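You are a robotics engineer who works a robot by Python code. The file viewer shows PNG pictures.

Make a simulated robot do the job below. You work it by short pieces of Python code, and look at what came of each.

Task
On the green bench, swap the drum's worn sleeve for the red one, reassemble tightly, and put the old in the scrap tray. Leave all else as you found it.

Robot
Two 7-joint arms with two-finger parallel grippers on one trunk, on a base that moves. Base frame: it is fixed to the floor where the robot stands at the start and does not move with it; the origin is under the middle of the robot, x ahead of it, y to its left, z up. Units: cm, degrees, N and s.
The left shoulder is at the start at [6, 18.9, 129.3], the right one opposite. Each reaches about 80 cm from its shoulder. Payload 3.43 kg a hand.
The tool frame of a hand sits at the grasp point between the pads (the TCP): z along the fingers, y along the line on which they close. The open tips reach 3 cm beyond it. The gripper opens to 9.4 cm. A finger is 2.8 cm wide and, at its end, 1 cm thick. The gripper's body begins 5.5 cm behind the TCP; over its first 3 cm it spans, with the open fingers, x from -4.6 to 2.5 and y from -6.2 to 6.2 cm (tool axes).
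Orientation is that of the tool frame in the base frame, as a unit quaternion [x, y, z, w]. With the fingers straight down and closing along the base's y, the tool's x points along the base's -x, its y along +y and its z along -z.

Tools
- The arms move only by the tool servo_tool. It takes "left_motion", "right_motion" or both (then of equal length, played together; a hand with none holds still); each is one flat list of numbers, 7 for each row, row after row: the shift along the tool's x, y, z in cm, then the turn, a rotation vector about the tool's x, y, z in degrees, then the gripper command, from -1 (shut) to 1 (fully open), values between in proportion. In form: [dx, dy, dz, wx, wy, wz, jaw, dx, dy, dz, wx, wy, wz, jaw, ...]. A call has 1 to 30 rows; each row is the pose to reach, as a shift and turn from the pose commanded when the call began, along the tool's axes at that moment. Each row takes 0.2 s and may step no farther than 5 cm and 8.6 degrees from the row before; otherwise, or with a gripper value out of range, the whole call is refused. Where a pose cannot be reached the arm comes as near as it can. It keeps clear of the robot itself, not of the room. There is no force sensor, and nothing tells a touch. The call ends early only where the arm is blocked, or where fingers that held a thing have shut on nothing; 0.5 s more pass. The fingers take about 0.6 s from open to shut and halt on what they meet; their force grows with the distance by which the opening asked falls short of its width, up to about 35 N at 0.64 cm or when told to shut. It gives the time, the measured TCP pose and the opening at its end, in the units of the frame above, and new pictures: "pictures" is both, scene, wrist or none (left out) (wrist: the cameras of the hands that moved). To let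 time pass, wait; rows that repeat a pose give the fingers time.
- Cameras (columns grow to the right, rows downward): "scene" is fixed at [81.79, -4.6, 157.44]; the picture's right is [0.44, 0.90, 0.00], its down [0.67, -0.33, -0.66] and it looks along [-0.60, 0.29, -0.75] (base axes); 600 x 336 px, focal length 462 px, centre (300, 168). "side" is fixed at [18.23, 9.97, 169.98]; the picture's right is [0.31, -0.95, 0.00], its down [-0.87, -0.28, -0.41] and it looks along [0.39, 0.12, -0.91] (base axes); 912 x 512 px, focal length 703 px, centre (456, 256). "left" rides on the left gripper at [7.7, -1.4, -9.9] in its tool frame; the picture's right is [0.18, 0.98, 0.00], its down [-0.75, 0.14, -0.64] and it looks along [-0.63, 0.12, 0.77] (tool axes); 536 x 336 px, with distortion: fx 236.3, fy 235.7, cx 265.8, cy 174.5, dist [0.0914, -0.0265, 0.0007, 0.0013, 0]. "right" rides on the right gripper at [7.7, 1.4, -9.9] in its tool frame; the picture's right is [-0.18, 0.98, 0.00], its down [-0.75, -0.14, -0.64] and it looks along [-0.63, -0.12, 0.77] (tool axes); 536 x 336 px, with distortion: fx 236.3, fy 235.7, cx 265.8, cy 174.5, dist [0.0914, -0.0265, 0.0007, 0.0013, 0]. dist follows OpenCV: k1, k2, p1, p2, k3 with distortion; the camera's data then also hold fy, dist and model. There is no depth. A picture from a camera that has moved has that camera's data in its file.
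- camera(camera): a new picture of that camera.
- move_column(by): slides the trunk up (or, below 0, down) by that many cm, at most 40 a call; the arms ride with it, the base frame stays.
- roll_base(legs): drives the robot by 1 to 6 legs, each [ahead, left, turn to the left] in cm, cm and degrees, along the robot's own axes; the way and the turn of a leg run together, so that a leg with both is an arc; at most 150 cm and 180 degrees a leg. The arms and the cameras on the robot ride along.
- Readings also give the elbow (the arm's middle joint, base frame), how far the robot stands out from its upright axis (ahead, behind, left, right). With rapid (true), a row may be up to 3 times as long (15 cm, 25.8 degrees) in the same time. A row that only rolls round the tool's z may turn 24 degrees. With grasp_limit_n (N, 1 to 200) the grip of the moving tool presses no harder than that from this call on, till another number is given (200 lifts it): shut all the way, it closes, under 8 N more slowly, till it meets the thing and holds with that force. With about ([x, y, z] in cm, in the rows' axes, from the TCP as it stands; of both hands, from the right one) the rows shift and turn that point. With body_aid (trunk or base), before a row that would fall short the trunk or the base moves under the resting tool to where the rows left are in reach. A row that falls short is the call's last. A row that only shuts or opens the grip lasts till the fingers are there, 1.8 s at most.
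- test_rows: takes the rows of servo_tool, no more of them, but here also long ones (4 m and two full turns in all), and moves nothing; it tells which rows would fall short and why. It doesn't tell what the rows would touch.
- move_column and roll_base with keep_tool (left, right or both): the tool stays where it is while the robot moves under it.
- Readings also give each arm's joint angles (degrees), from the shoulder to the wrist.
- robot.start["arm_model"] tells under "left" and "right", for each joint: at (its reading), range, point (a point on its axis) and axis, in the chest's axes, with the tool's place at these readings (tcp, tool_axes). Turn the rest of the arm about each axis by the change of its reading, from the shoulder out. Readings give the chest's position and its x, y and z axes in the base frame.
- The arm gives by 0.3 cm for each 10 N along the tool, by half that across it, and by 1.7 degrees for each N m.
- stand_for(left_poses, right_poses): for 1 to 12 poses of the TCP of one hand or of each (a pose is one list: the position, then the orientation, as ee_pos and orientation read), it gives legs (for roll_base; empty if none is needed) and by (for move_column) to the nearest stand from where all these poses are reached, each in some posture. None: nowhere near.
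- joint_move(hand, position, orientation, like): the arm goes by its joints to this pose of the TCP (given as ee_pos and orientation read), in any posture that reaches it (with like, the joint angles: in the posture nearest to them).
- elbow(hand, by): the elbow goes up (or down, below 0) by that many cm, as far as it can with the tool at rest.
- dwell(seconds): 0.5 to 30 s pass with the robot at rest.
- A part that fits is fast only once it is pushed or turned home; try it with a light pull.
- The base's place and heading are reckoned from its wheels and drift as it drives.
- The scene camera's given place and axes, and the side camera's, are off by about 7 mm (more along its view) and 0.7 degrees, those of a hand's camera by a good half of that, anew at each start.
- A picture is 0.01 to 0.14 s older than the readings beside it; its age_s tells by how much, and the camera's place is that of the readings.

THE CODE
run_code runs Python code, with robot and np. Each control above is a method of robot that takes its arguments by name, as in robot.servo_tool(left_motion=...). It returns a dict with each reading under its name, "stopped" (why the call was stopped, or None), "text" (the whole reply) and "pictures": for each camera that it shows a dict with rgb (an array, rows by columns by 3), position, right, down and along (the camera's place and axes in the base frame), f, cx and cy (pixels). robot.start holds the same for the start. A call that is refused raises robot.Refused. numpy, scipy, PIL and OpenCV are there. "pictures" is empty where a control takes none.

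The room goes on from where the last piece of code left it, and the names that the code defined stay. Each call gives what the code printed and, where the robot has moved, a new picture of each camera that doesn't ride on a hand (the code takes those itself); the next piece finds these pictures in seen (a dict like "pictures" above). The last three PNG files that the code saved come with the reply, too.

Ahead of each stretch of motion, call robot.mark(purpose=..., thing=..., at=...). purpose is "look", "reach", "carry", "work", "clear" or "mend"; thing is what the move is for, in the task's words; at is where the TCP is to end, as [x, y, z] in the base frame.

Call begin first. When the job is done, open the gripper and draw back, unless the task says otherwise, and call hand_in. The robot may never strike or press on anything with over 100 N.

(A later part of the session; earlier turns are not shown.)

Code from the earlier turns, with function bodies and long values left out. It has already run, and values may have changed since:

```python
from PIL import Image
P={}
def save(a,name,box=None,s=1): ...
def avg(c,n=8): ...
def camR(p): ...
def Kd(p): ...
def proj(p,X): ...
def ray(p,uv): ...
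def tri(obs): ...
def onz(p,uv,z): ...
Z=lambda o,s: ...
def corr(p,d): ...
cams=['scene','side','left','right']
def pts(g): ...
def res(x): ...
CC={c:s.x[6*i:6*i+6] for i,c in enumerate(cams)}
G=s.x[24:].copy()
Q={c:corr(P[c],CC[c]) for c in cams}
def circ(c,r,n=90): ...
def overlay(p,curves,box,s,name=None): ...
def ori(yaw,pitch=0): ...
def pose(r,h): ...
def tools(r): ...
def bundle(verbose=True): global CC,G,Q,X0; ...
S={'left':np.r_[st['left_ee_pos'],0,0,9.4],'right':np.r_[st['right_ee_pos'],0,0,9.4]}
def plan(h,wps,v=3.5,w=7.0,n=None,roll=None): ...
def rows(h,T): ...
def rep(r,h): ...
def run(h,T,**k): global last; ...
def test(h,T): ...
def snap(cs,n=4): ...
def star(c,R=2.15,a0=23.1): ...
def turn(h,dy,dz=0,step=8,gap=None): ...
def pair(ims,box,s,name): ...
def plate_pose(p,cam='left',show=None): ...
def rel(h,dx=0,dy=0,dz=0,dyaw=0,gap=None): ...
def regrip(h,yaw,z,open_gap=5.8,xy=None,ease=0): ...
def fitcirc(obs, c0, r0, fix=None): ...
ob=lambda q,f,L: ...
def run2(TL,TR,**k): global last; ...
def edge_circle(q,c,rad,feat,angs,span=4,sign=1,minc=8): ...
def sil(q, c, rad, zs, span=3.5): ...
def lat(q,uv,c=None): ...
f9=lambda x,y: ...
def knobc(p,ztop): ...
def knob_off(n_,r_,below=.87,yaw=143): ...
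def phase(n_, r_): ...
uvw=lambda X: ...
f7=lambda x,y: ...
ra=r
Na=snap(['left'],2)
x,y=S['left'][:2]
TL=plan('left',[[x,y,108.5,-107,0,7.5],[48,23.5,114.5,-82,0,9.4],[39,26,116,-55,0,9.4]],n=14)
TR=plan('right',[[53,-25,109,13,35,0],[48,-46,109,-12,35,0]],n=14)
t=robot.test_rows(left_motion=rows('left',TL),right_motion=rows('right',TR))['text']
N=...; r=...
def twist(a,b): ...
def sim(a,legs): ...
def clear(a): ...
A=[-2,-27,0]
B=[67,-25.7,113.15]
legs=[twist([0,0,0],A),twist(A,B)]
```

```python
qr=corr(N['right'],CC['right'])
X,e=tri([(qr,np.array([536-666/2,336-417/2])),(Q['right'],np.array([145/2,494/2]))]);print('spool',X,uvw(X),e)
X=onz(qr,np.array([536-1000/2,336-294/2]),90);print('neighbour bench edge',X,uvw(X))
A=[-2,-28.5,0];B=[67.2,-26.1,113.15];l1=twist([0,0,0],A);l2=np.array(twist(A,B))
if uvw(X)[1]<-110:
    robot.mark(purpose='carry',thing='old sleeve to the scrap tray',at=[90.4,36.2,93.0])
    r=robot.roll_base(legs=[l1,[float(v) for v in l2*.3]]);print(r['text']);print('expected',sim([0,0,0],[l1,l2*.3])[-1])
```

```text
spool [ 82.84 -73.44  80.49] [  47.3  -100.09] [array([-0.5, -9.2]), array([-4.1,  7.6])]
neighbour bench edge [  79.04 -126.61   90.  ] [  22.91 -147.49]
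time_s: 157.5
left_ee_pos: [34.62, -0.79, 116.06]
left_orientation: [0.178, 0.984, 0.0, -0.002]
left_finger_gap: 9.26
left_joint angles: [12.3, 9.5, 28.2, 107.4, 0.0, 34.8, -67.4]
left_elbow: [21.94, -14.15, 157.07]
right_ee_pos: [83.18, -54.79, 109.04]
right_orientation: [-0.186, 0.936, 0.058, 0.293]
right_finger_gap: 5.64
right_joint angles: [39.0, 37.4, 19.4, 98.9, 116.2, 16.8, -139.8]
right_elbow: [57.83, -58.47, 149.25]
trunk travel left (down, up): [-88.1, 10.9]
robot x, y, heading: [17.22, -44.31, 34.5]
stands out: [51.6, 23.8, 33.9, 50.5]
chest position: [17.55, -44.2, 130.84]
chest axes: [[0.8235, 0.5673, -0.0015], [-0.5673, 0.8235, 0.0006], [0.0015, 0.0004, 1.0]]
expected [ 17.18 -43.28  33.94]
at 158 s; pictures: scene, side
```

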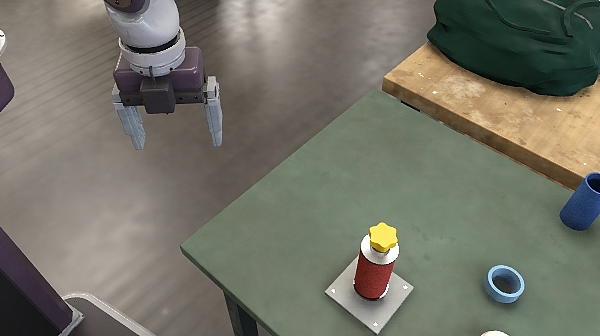

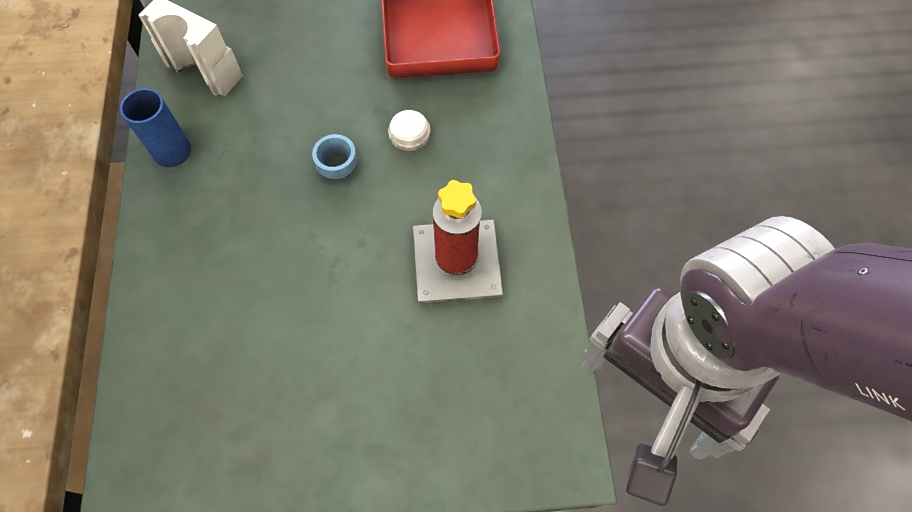

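```python
l=twist(np.array(r['robot x, y, heading']),B);print(l)
r=robot.roll_base(legs=[l]);print(r['text']);rB=r
N=snap(cams,4)
save(N['right']['rgb'][::-1,::-1],'a.png',s=2);save(N['left']['rgb'],'b.png',s=2)
```

```text
[34.02107456469473, -46.494126011713895, 78.65]
time_s: 161.7
left_ee_pos: [28.05, 0.3, 116.15]
left_orientation: [-0.482, 0.876, -0.001, -0.001]
left_finger_gap: 9.26
left_joint angles: [12.3, 9.6, 28.2, 107.3, 0.0, 34.8, -67.4]
left_elbow: [38.5, -15.2, 156.95]
right_ee_pos: [91.01, 36.66, 109.05]
right_orientation: [0.734, -0.609, -0.23, -0.191]
right_finger_gap: 5.64
right_joint angles: [39.0, 37.5, 19.3, 98.8, 116.2, 16.7, -139.8]
right_elbow: [88.58, 11.43, 149.32]
trunk travel left (down, up): [-88.1, 10.9]
robot x, y, heading: [66.93, -25.6, 112.6]
stands out: [51.7, 26.5, 33.9, 50.6]
chest position: [66.89, -25.19, 130.83]
chest axes: [[-0.3867, 0.9222, -0.0019], [-0.9222, -0.3867, 0.0009], [0.0001, 0.0021, 1.0]]
cut short: leg 1
at 162 s; pictures: scene, side, a.png, b.png
```

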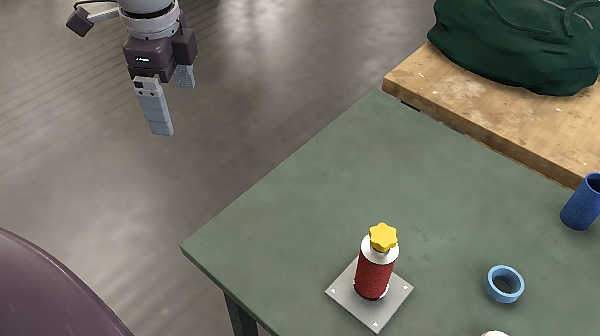

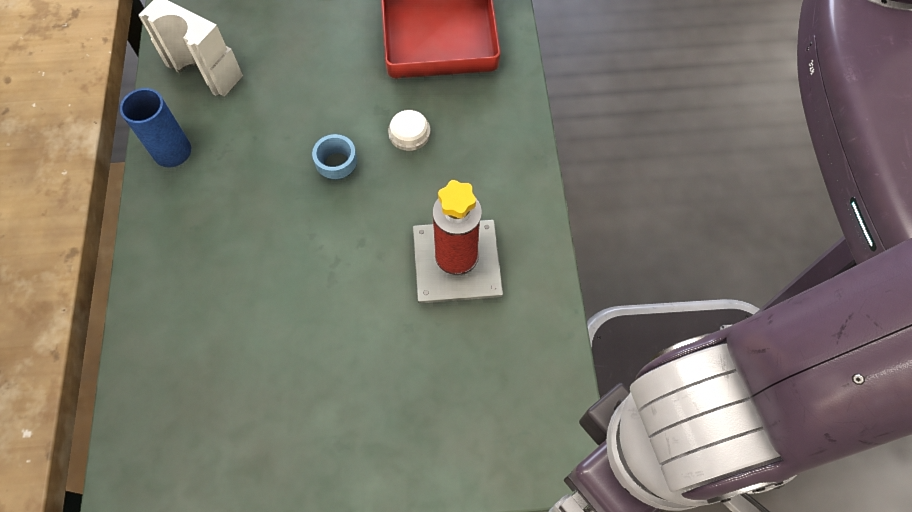

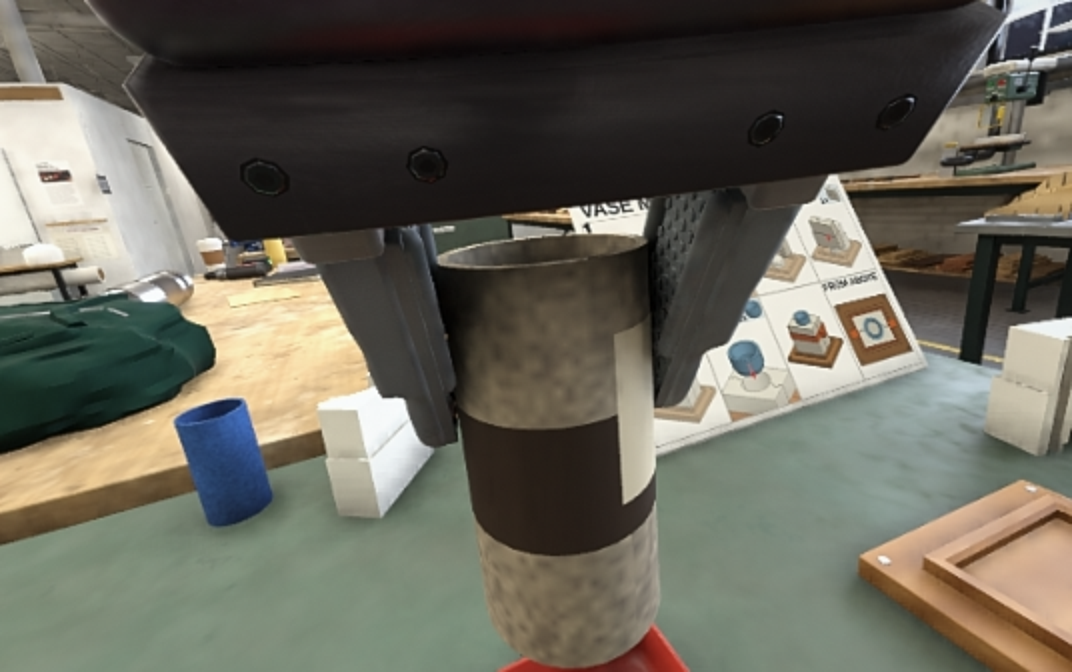

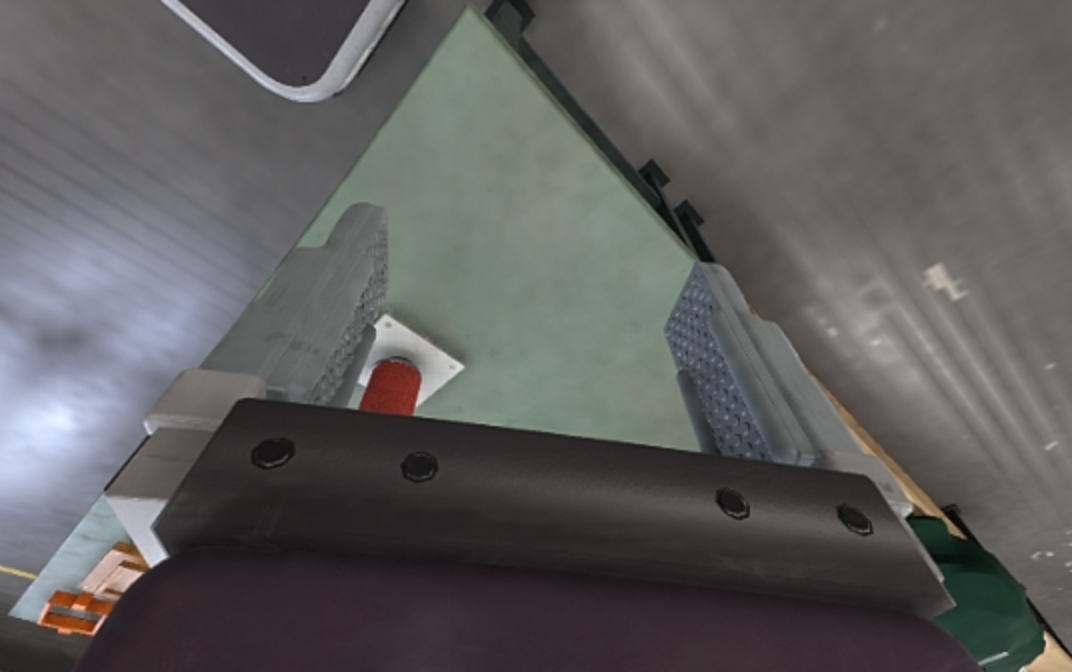

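```python
print(rB['stopped'],[k for k in rB])
NB=N
S['right']=np.r_[rB['right_ee_pos'][:2],109,112.75-12,35,0];S['left']=np.r_[rB['left_ee_pos'][:2],116,112.75-55,0,9.4]
rep(rB,'right');rep(rB,'left')
ql=corr(N['left'],CC['left']);qr=corr(N['right'],CC['right'])
print('plate A',onz(ql,(466/2,367/2),G[2]),pts(G)['A'],'B',onz(ql,(385/2,314/2),G[2]),pts(G)['B'],'T',onz(ql,(470/2,5/2),84),pts(G)['T'])
X=onz(qr,(536-655/2,336-626/2),87.6);print('tray far-left',X,uvw(X))
print('blue top',onz(qr,(536-210/2,336-412/2),94.8),onz(Q['side'],(142,104),94.8))
U=np.array([.9195,.3931]);Vv=np.array([-.3931,.9195])
rim=np.array([np.r_[U*u+Vv*v,87.5] for u,v in [(a,b) for a in np.linspace(89.3,106,40) for b in (-10.2,6.4)]+[(a,b) for b in np.linspace(-10.2,6.4,40) for a in (89.3,106)]])
im=overlay(qr,[rim],(120,0,360,100),5);Image.fromarray(im[::-1,::-1]).save('a.png')
d=np.abs(N['side']['rgb']*P['side']['rgb'][250:450,450:580].mean()/N['side']['rgb'][250:450,450:580].mean()-P['side']['rgb']);save(np.clip(d*3,0,255),'b.png')
```

```text
None ['stopped', 'text', 'time_s', 'left_ee_pos', 'left_orientation', 'left_finger_gap', 'left_joint angles', 'left_elbow', 'right_ee_pos', 'right_orientation', 'right_finger_gap', 'right_joint angles', 'right_elbow', 'trunk travel left (down, up)', 'robot x, y, heading', 'stands out', 'chest position', 'chest axes', 'cut short', 'pictures']
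right t 161.7 stop None pos [ 91.01  36.66 109.05] dpos [0.   0.   0.05] drot [-0.19 -0.05 -0.12] gap 5.64 q [39.0, 37.5, 19.3, 98.8, 116.2, 16.7, -139.8]
left t 161.7 stop None pos [ 28.05   0.3  116.15] dpos [0.   0.   0.15] drot [-0.16  0.05 -0.11] gap 9.26 q [12.3, 9.6, 28.2, 107.3, 0.0, 34.8, -67.4]
plate A [46.31 24.81 84.94] [46.85 24.61 84.94] B [50.83 14.78 84.94] [51.13 14.61 84.94] T [30.7  -5.35 84.  ] [31.03 -5.31 83.45]
tray far-left [94.6  46.89 87.6 ] [105.42   5.92]
blue top [56.52 66.42 94.8 ] [57.95 65.97 94.8 ]
at 162 s; pictures: a.png, b.png
```

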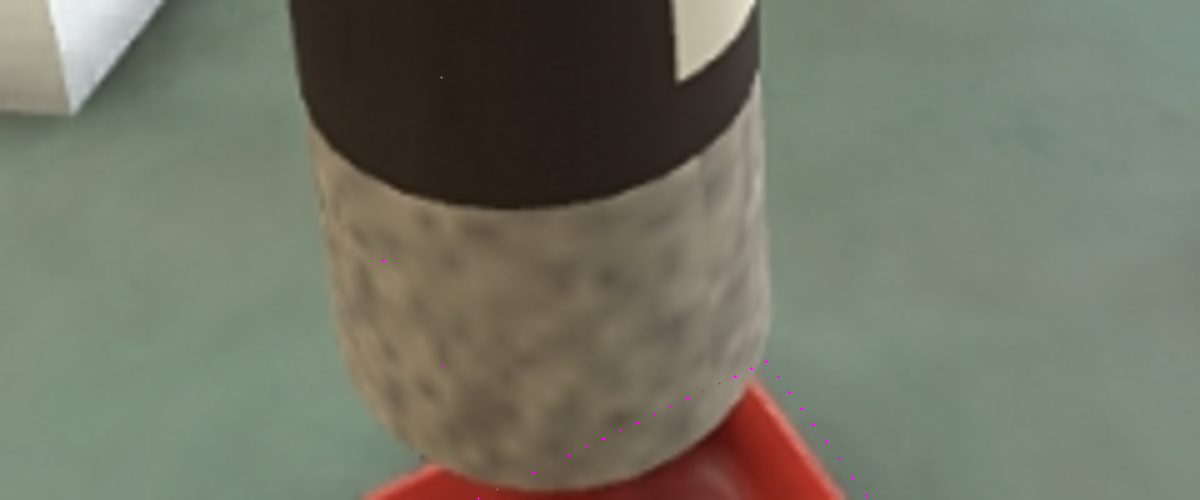

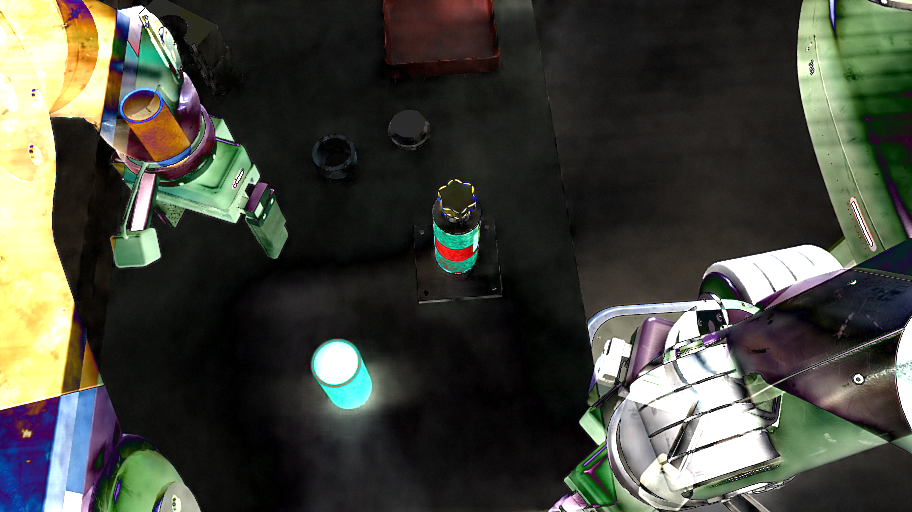

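```python
yw=S['right'][3]
robot.mark(purpose='carry',thing='old sleeve into the scrap tray',at=[90.3,35.9,93.0])
T=plan('right',[[90.3,35.9,95.6,yw,35,0]],v=2.6)
T=np.vstack([T[:-1],[[90.3,35.9,z,yw,35,0] for z in (95,93.9,93.2,92.75)]])
t=robot.test_rows(right_motion=rows('right',T))['text'];print(t)
if t.startswith('every'):
    r=run('right',T)
    N=snap(cams,4)
    save(N['right']['rgb'][::-1,::-1],'a.png',s=2);save(N['side']['rgb'],'b.png',(360,0,560,100),s=6)
```

```text
every row is in reach
right t 164.1 stop None pos [90.13 35.79 93.25] dpos [-0.17 -0.11  0.5 ] drot [-0.01 -0.52 -0.2 ] gap 5.64 q [38.2, 48.8, 51.6, 62.4, 135.6, 20.8, -159.6]
at 164 s; pictures: scene, side, a.png, b.png
```

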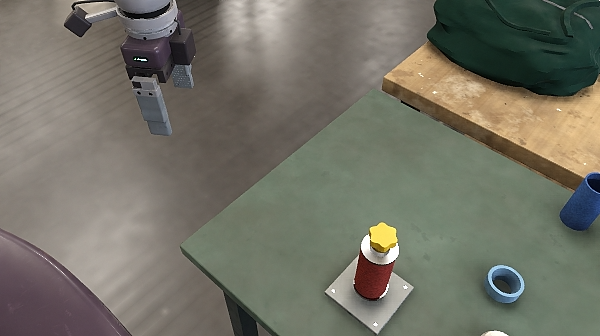

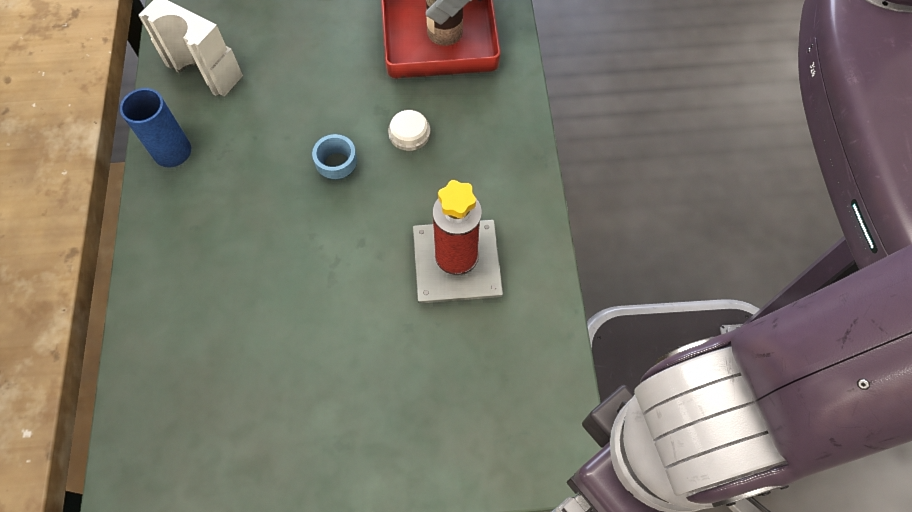

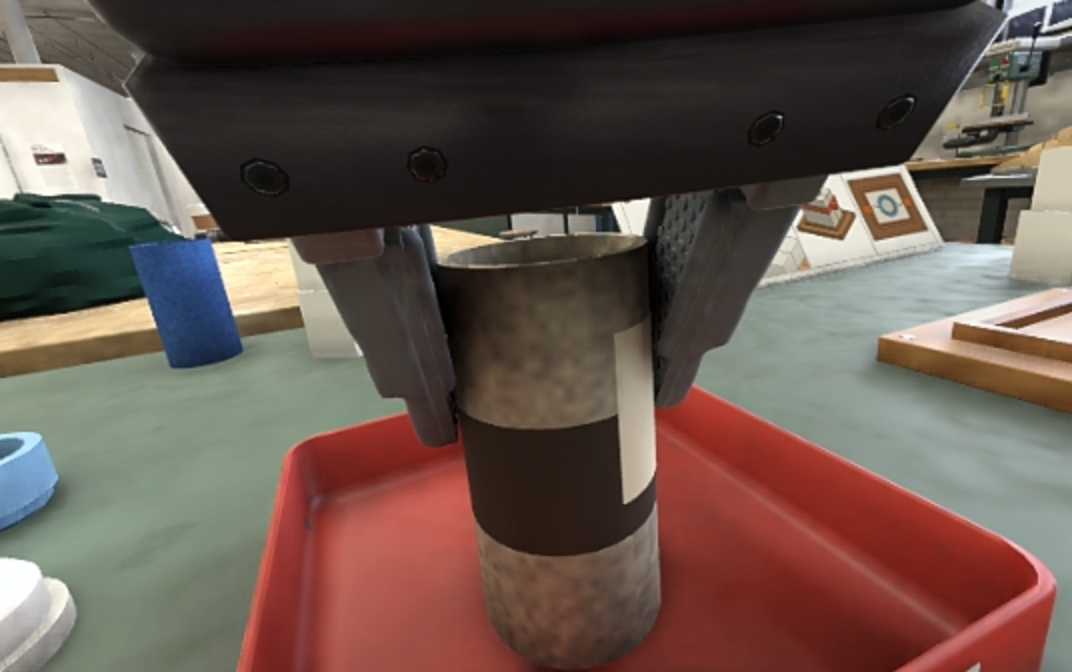

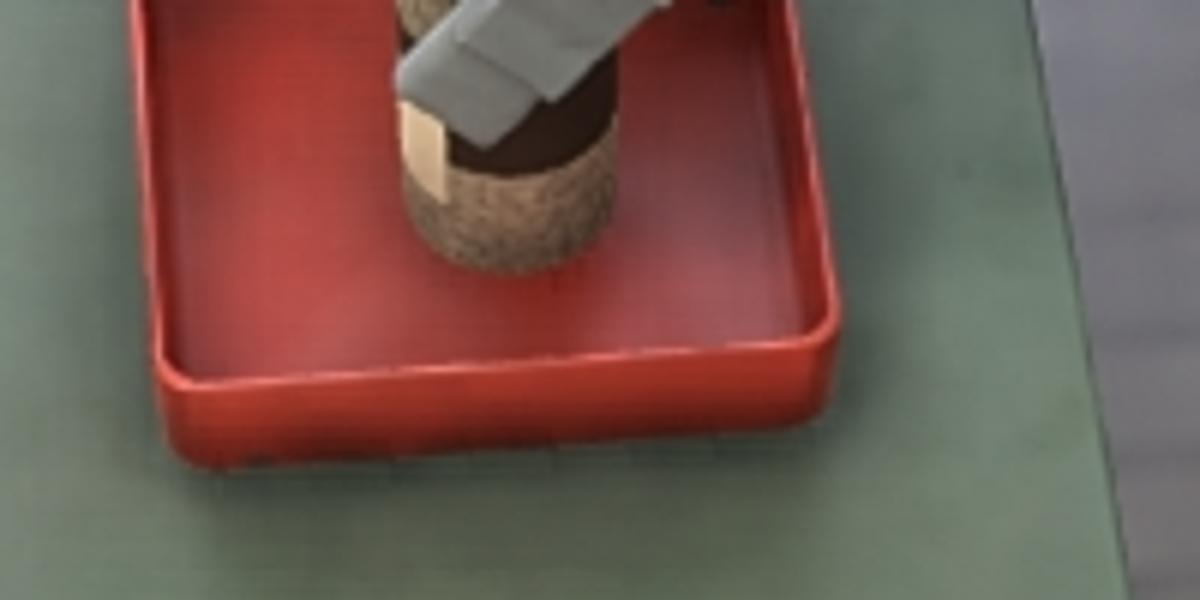

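```python
zd=ori(yw,35).apply([0,0,1]);p0=S['right'][:3].copy()
end=p0-17*zd+np.r_[-zd[:2]*6,0]
robot.mark(purpose='clear',thing='old sleeve',at=[float(v) for v in end])
r=run('right',np.array([rel('right',gap=9.0)]))
T=plan('right',[list(p0-8*zd)+[yw,30,9.4],list(end)+[yw,15,9.4]],v=2.6)
t=robot.test_rows(right_motion=rows('right',T))['text'];print(t)
if t.startswith('every'):
    r=run('right',T)
N=snap(cams,4)
save(N['right']['rgb'][::-1,::-1],'a.png',s=2);save(N['side']['rgb'],'b.png',(360,0,560,310),s=3.5)
```

```text
right t 165.0 stop None pos [90.08 35.78 92.78] dpos [-0.22 -0.12  0.03] drot [-0.47  0.   -0.1 ] gap 9.05 q [38.3, 49.5, 51.0, 62.6, 134.9, 20.7, -158.8]
every row is in reach
right t 167.4 stop None pos [ 92.76  22.87 106.81] dpos [-0.   -0.07  0.13] drot [-0.13 -0.1  -0.12] gap 9.35 q [43.6, 33.8, 13.9, 119.3, 88.2, 7.6, -119.0]
at 167 s; pictures: scene, side, a.png, b.png
```

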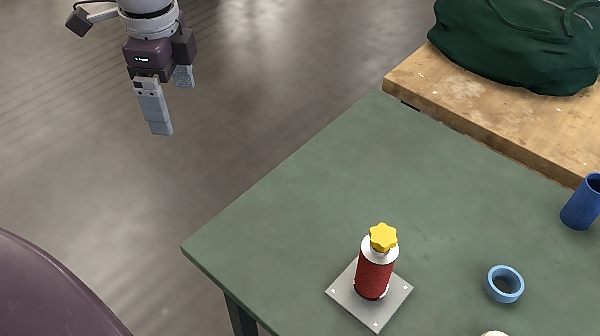

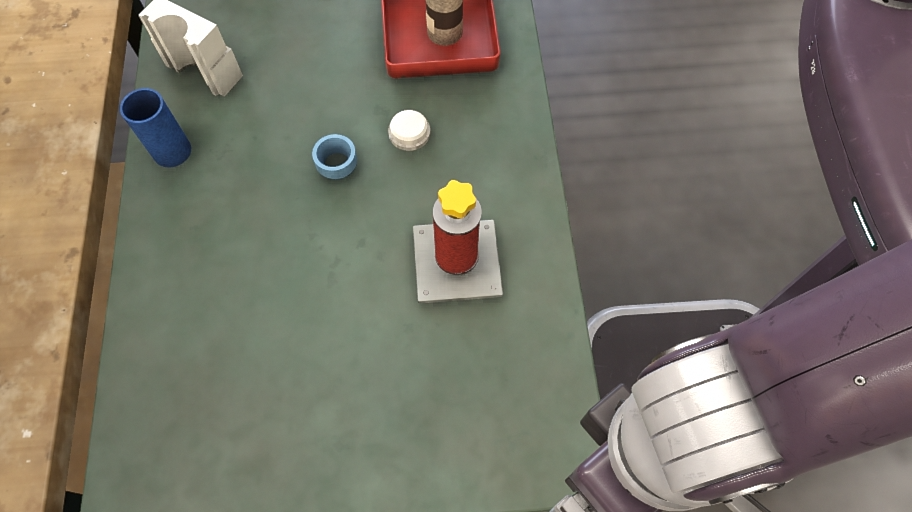

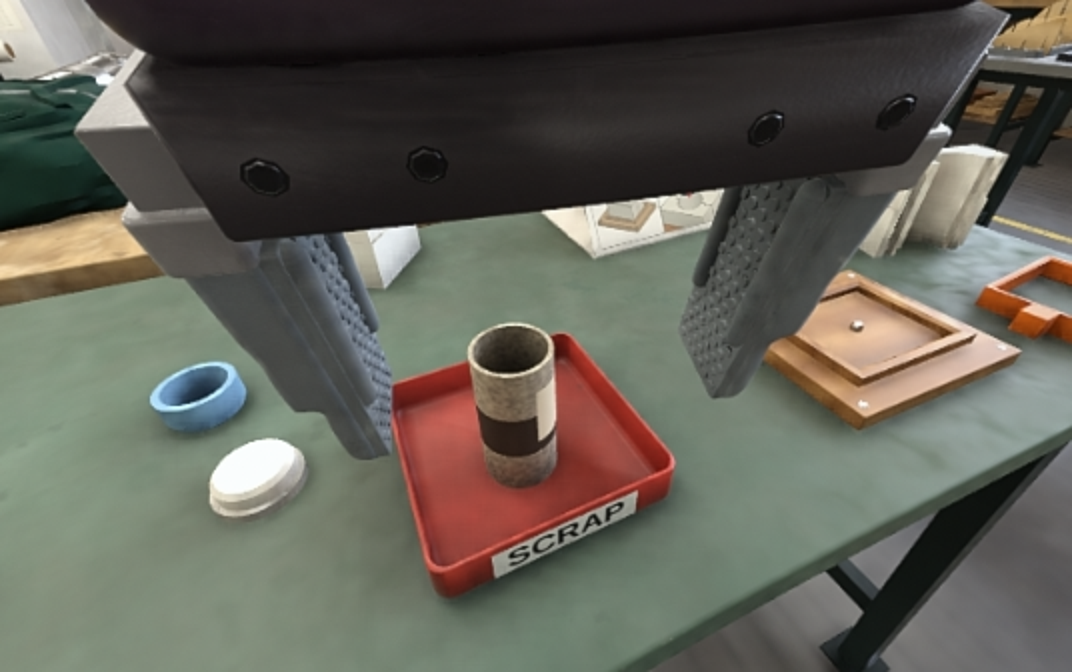

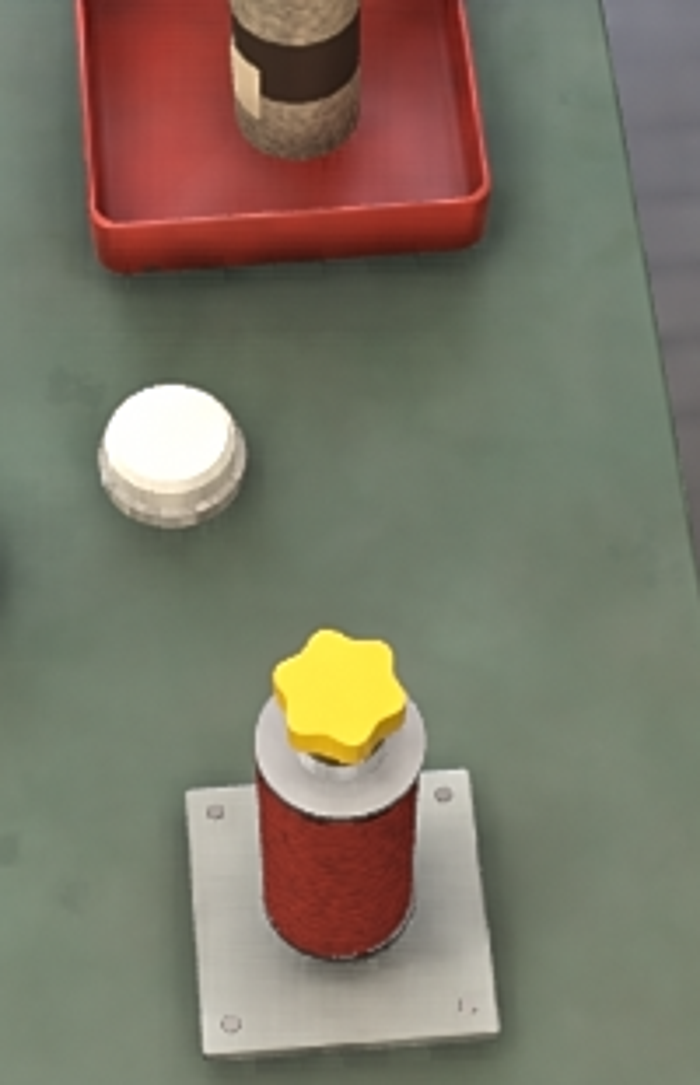

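Request:
hand_in()

```text
Handed in.
```

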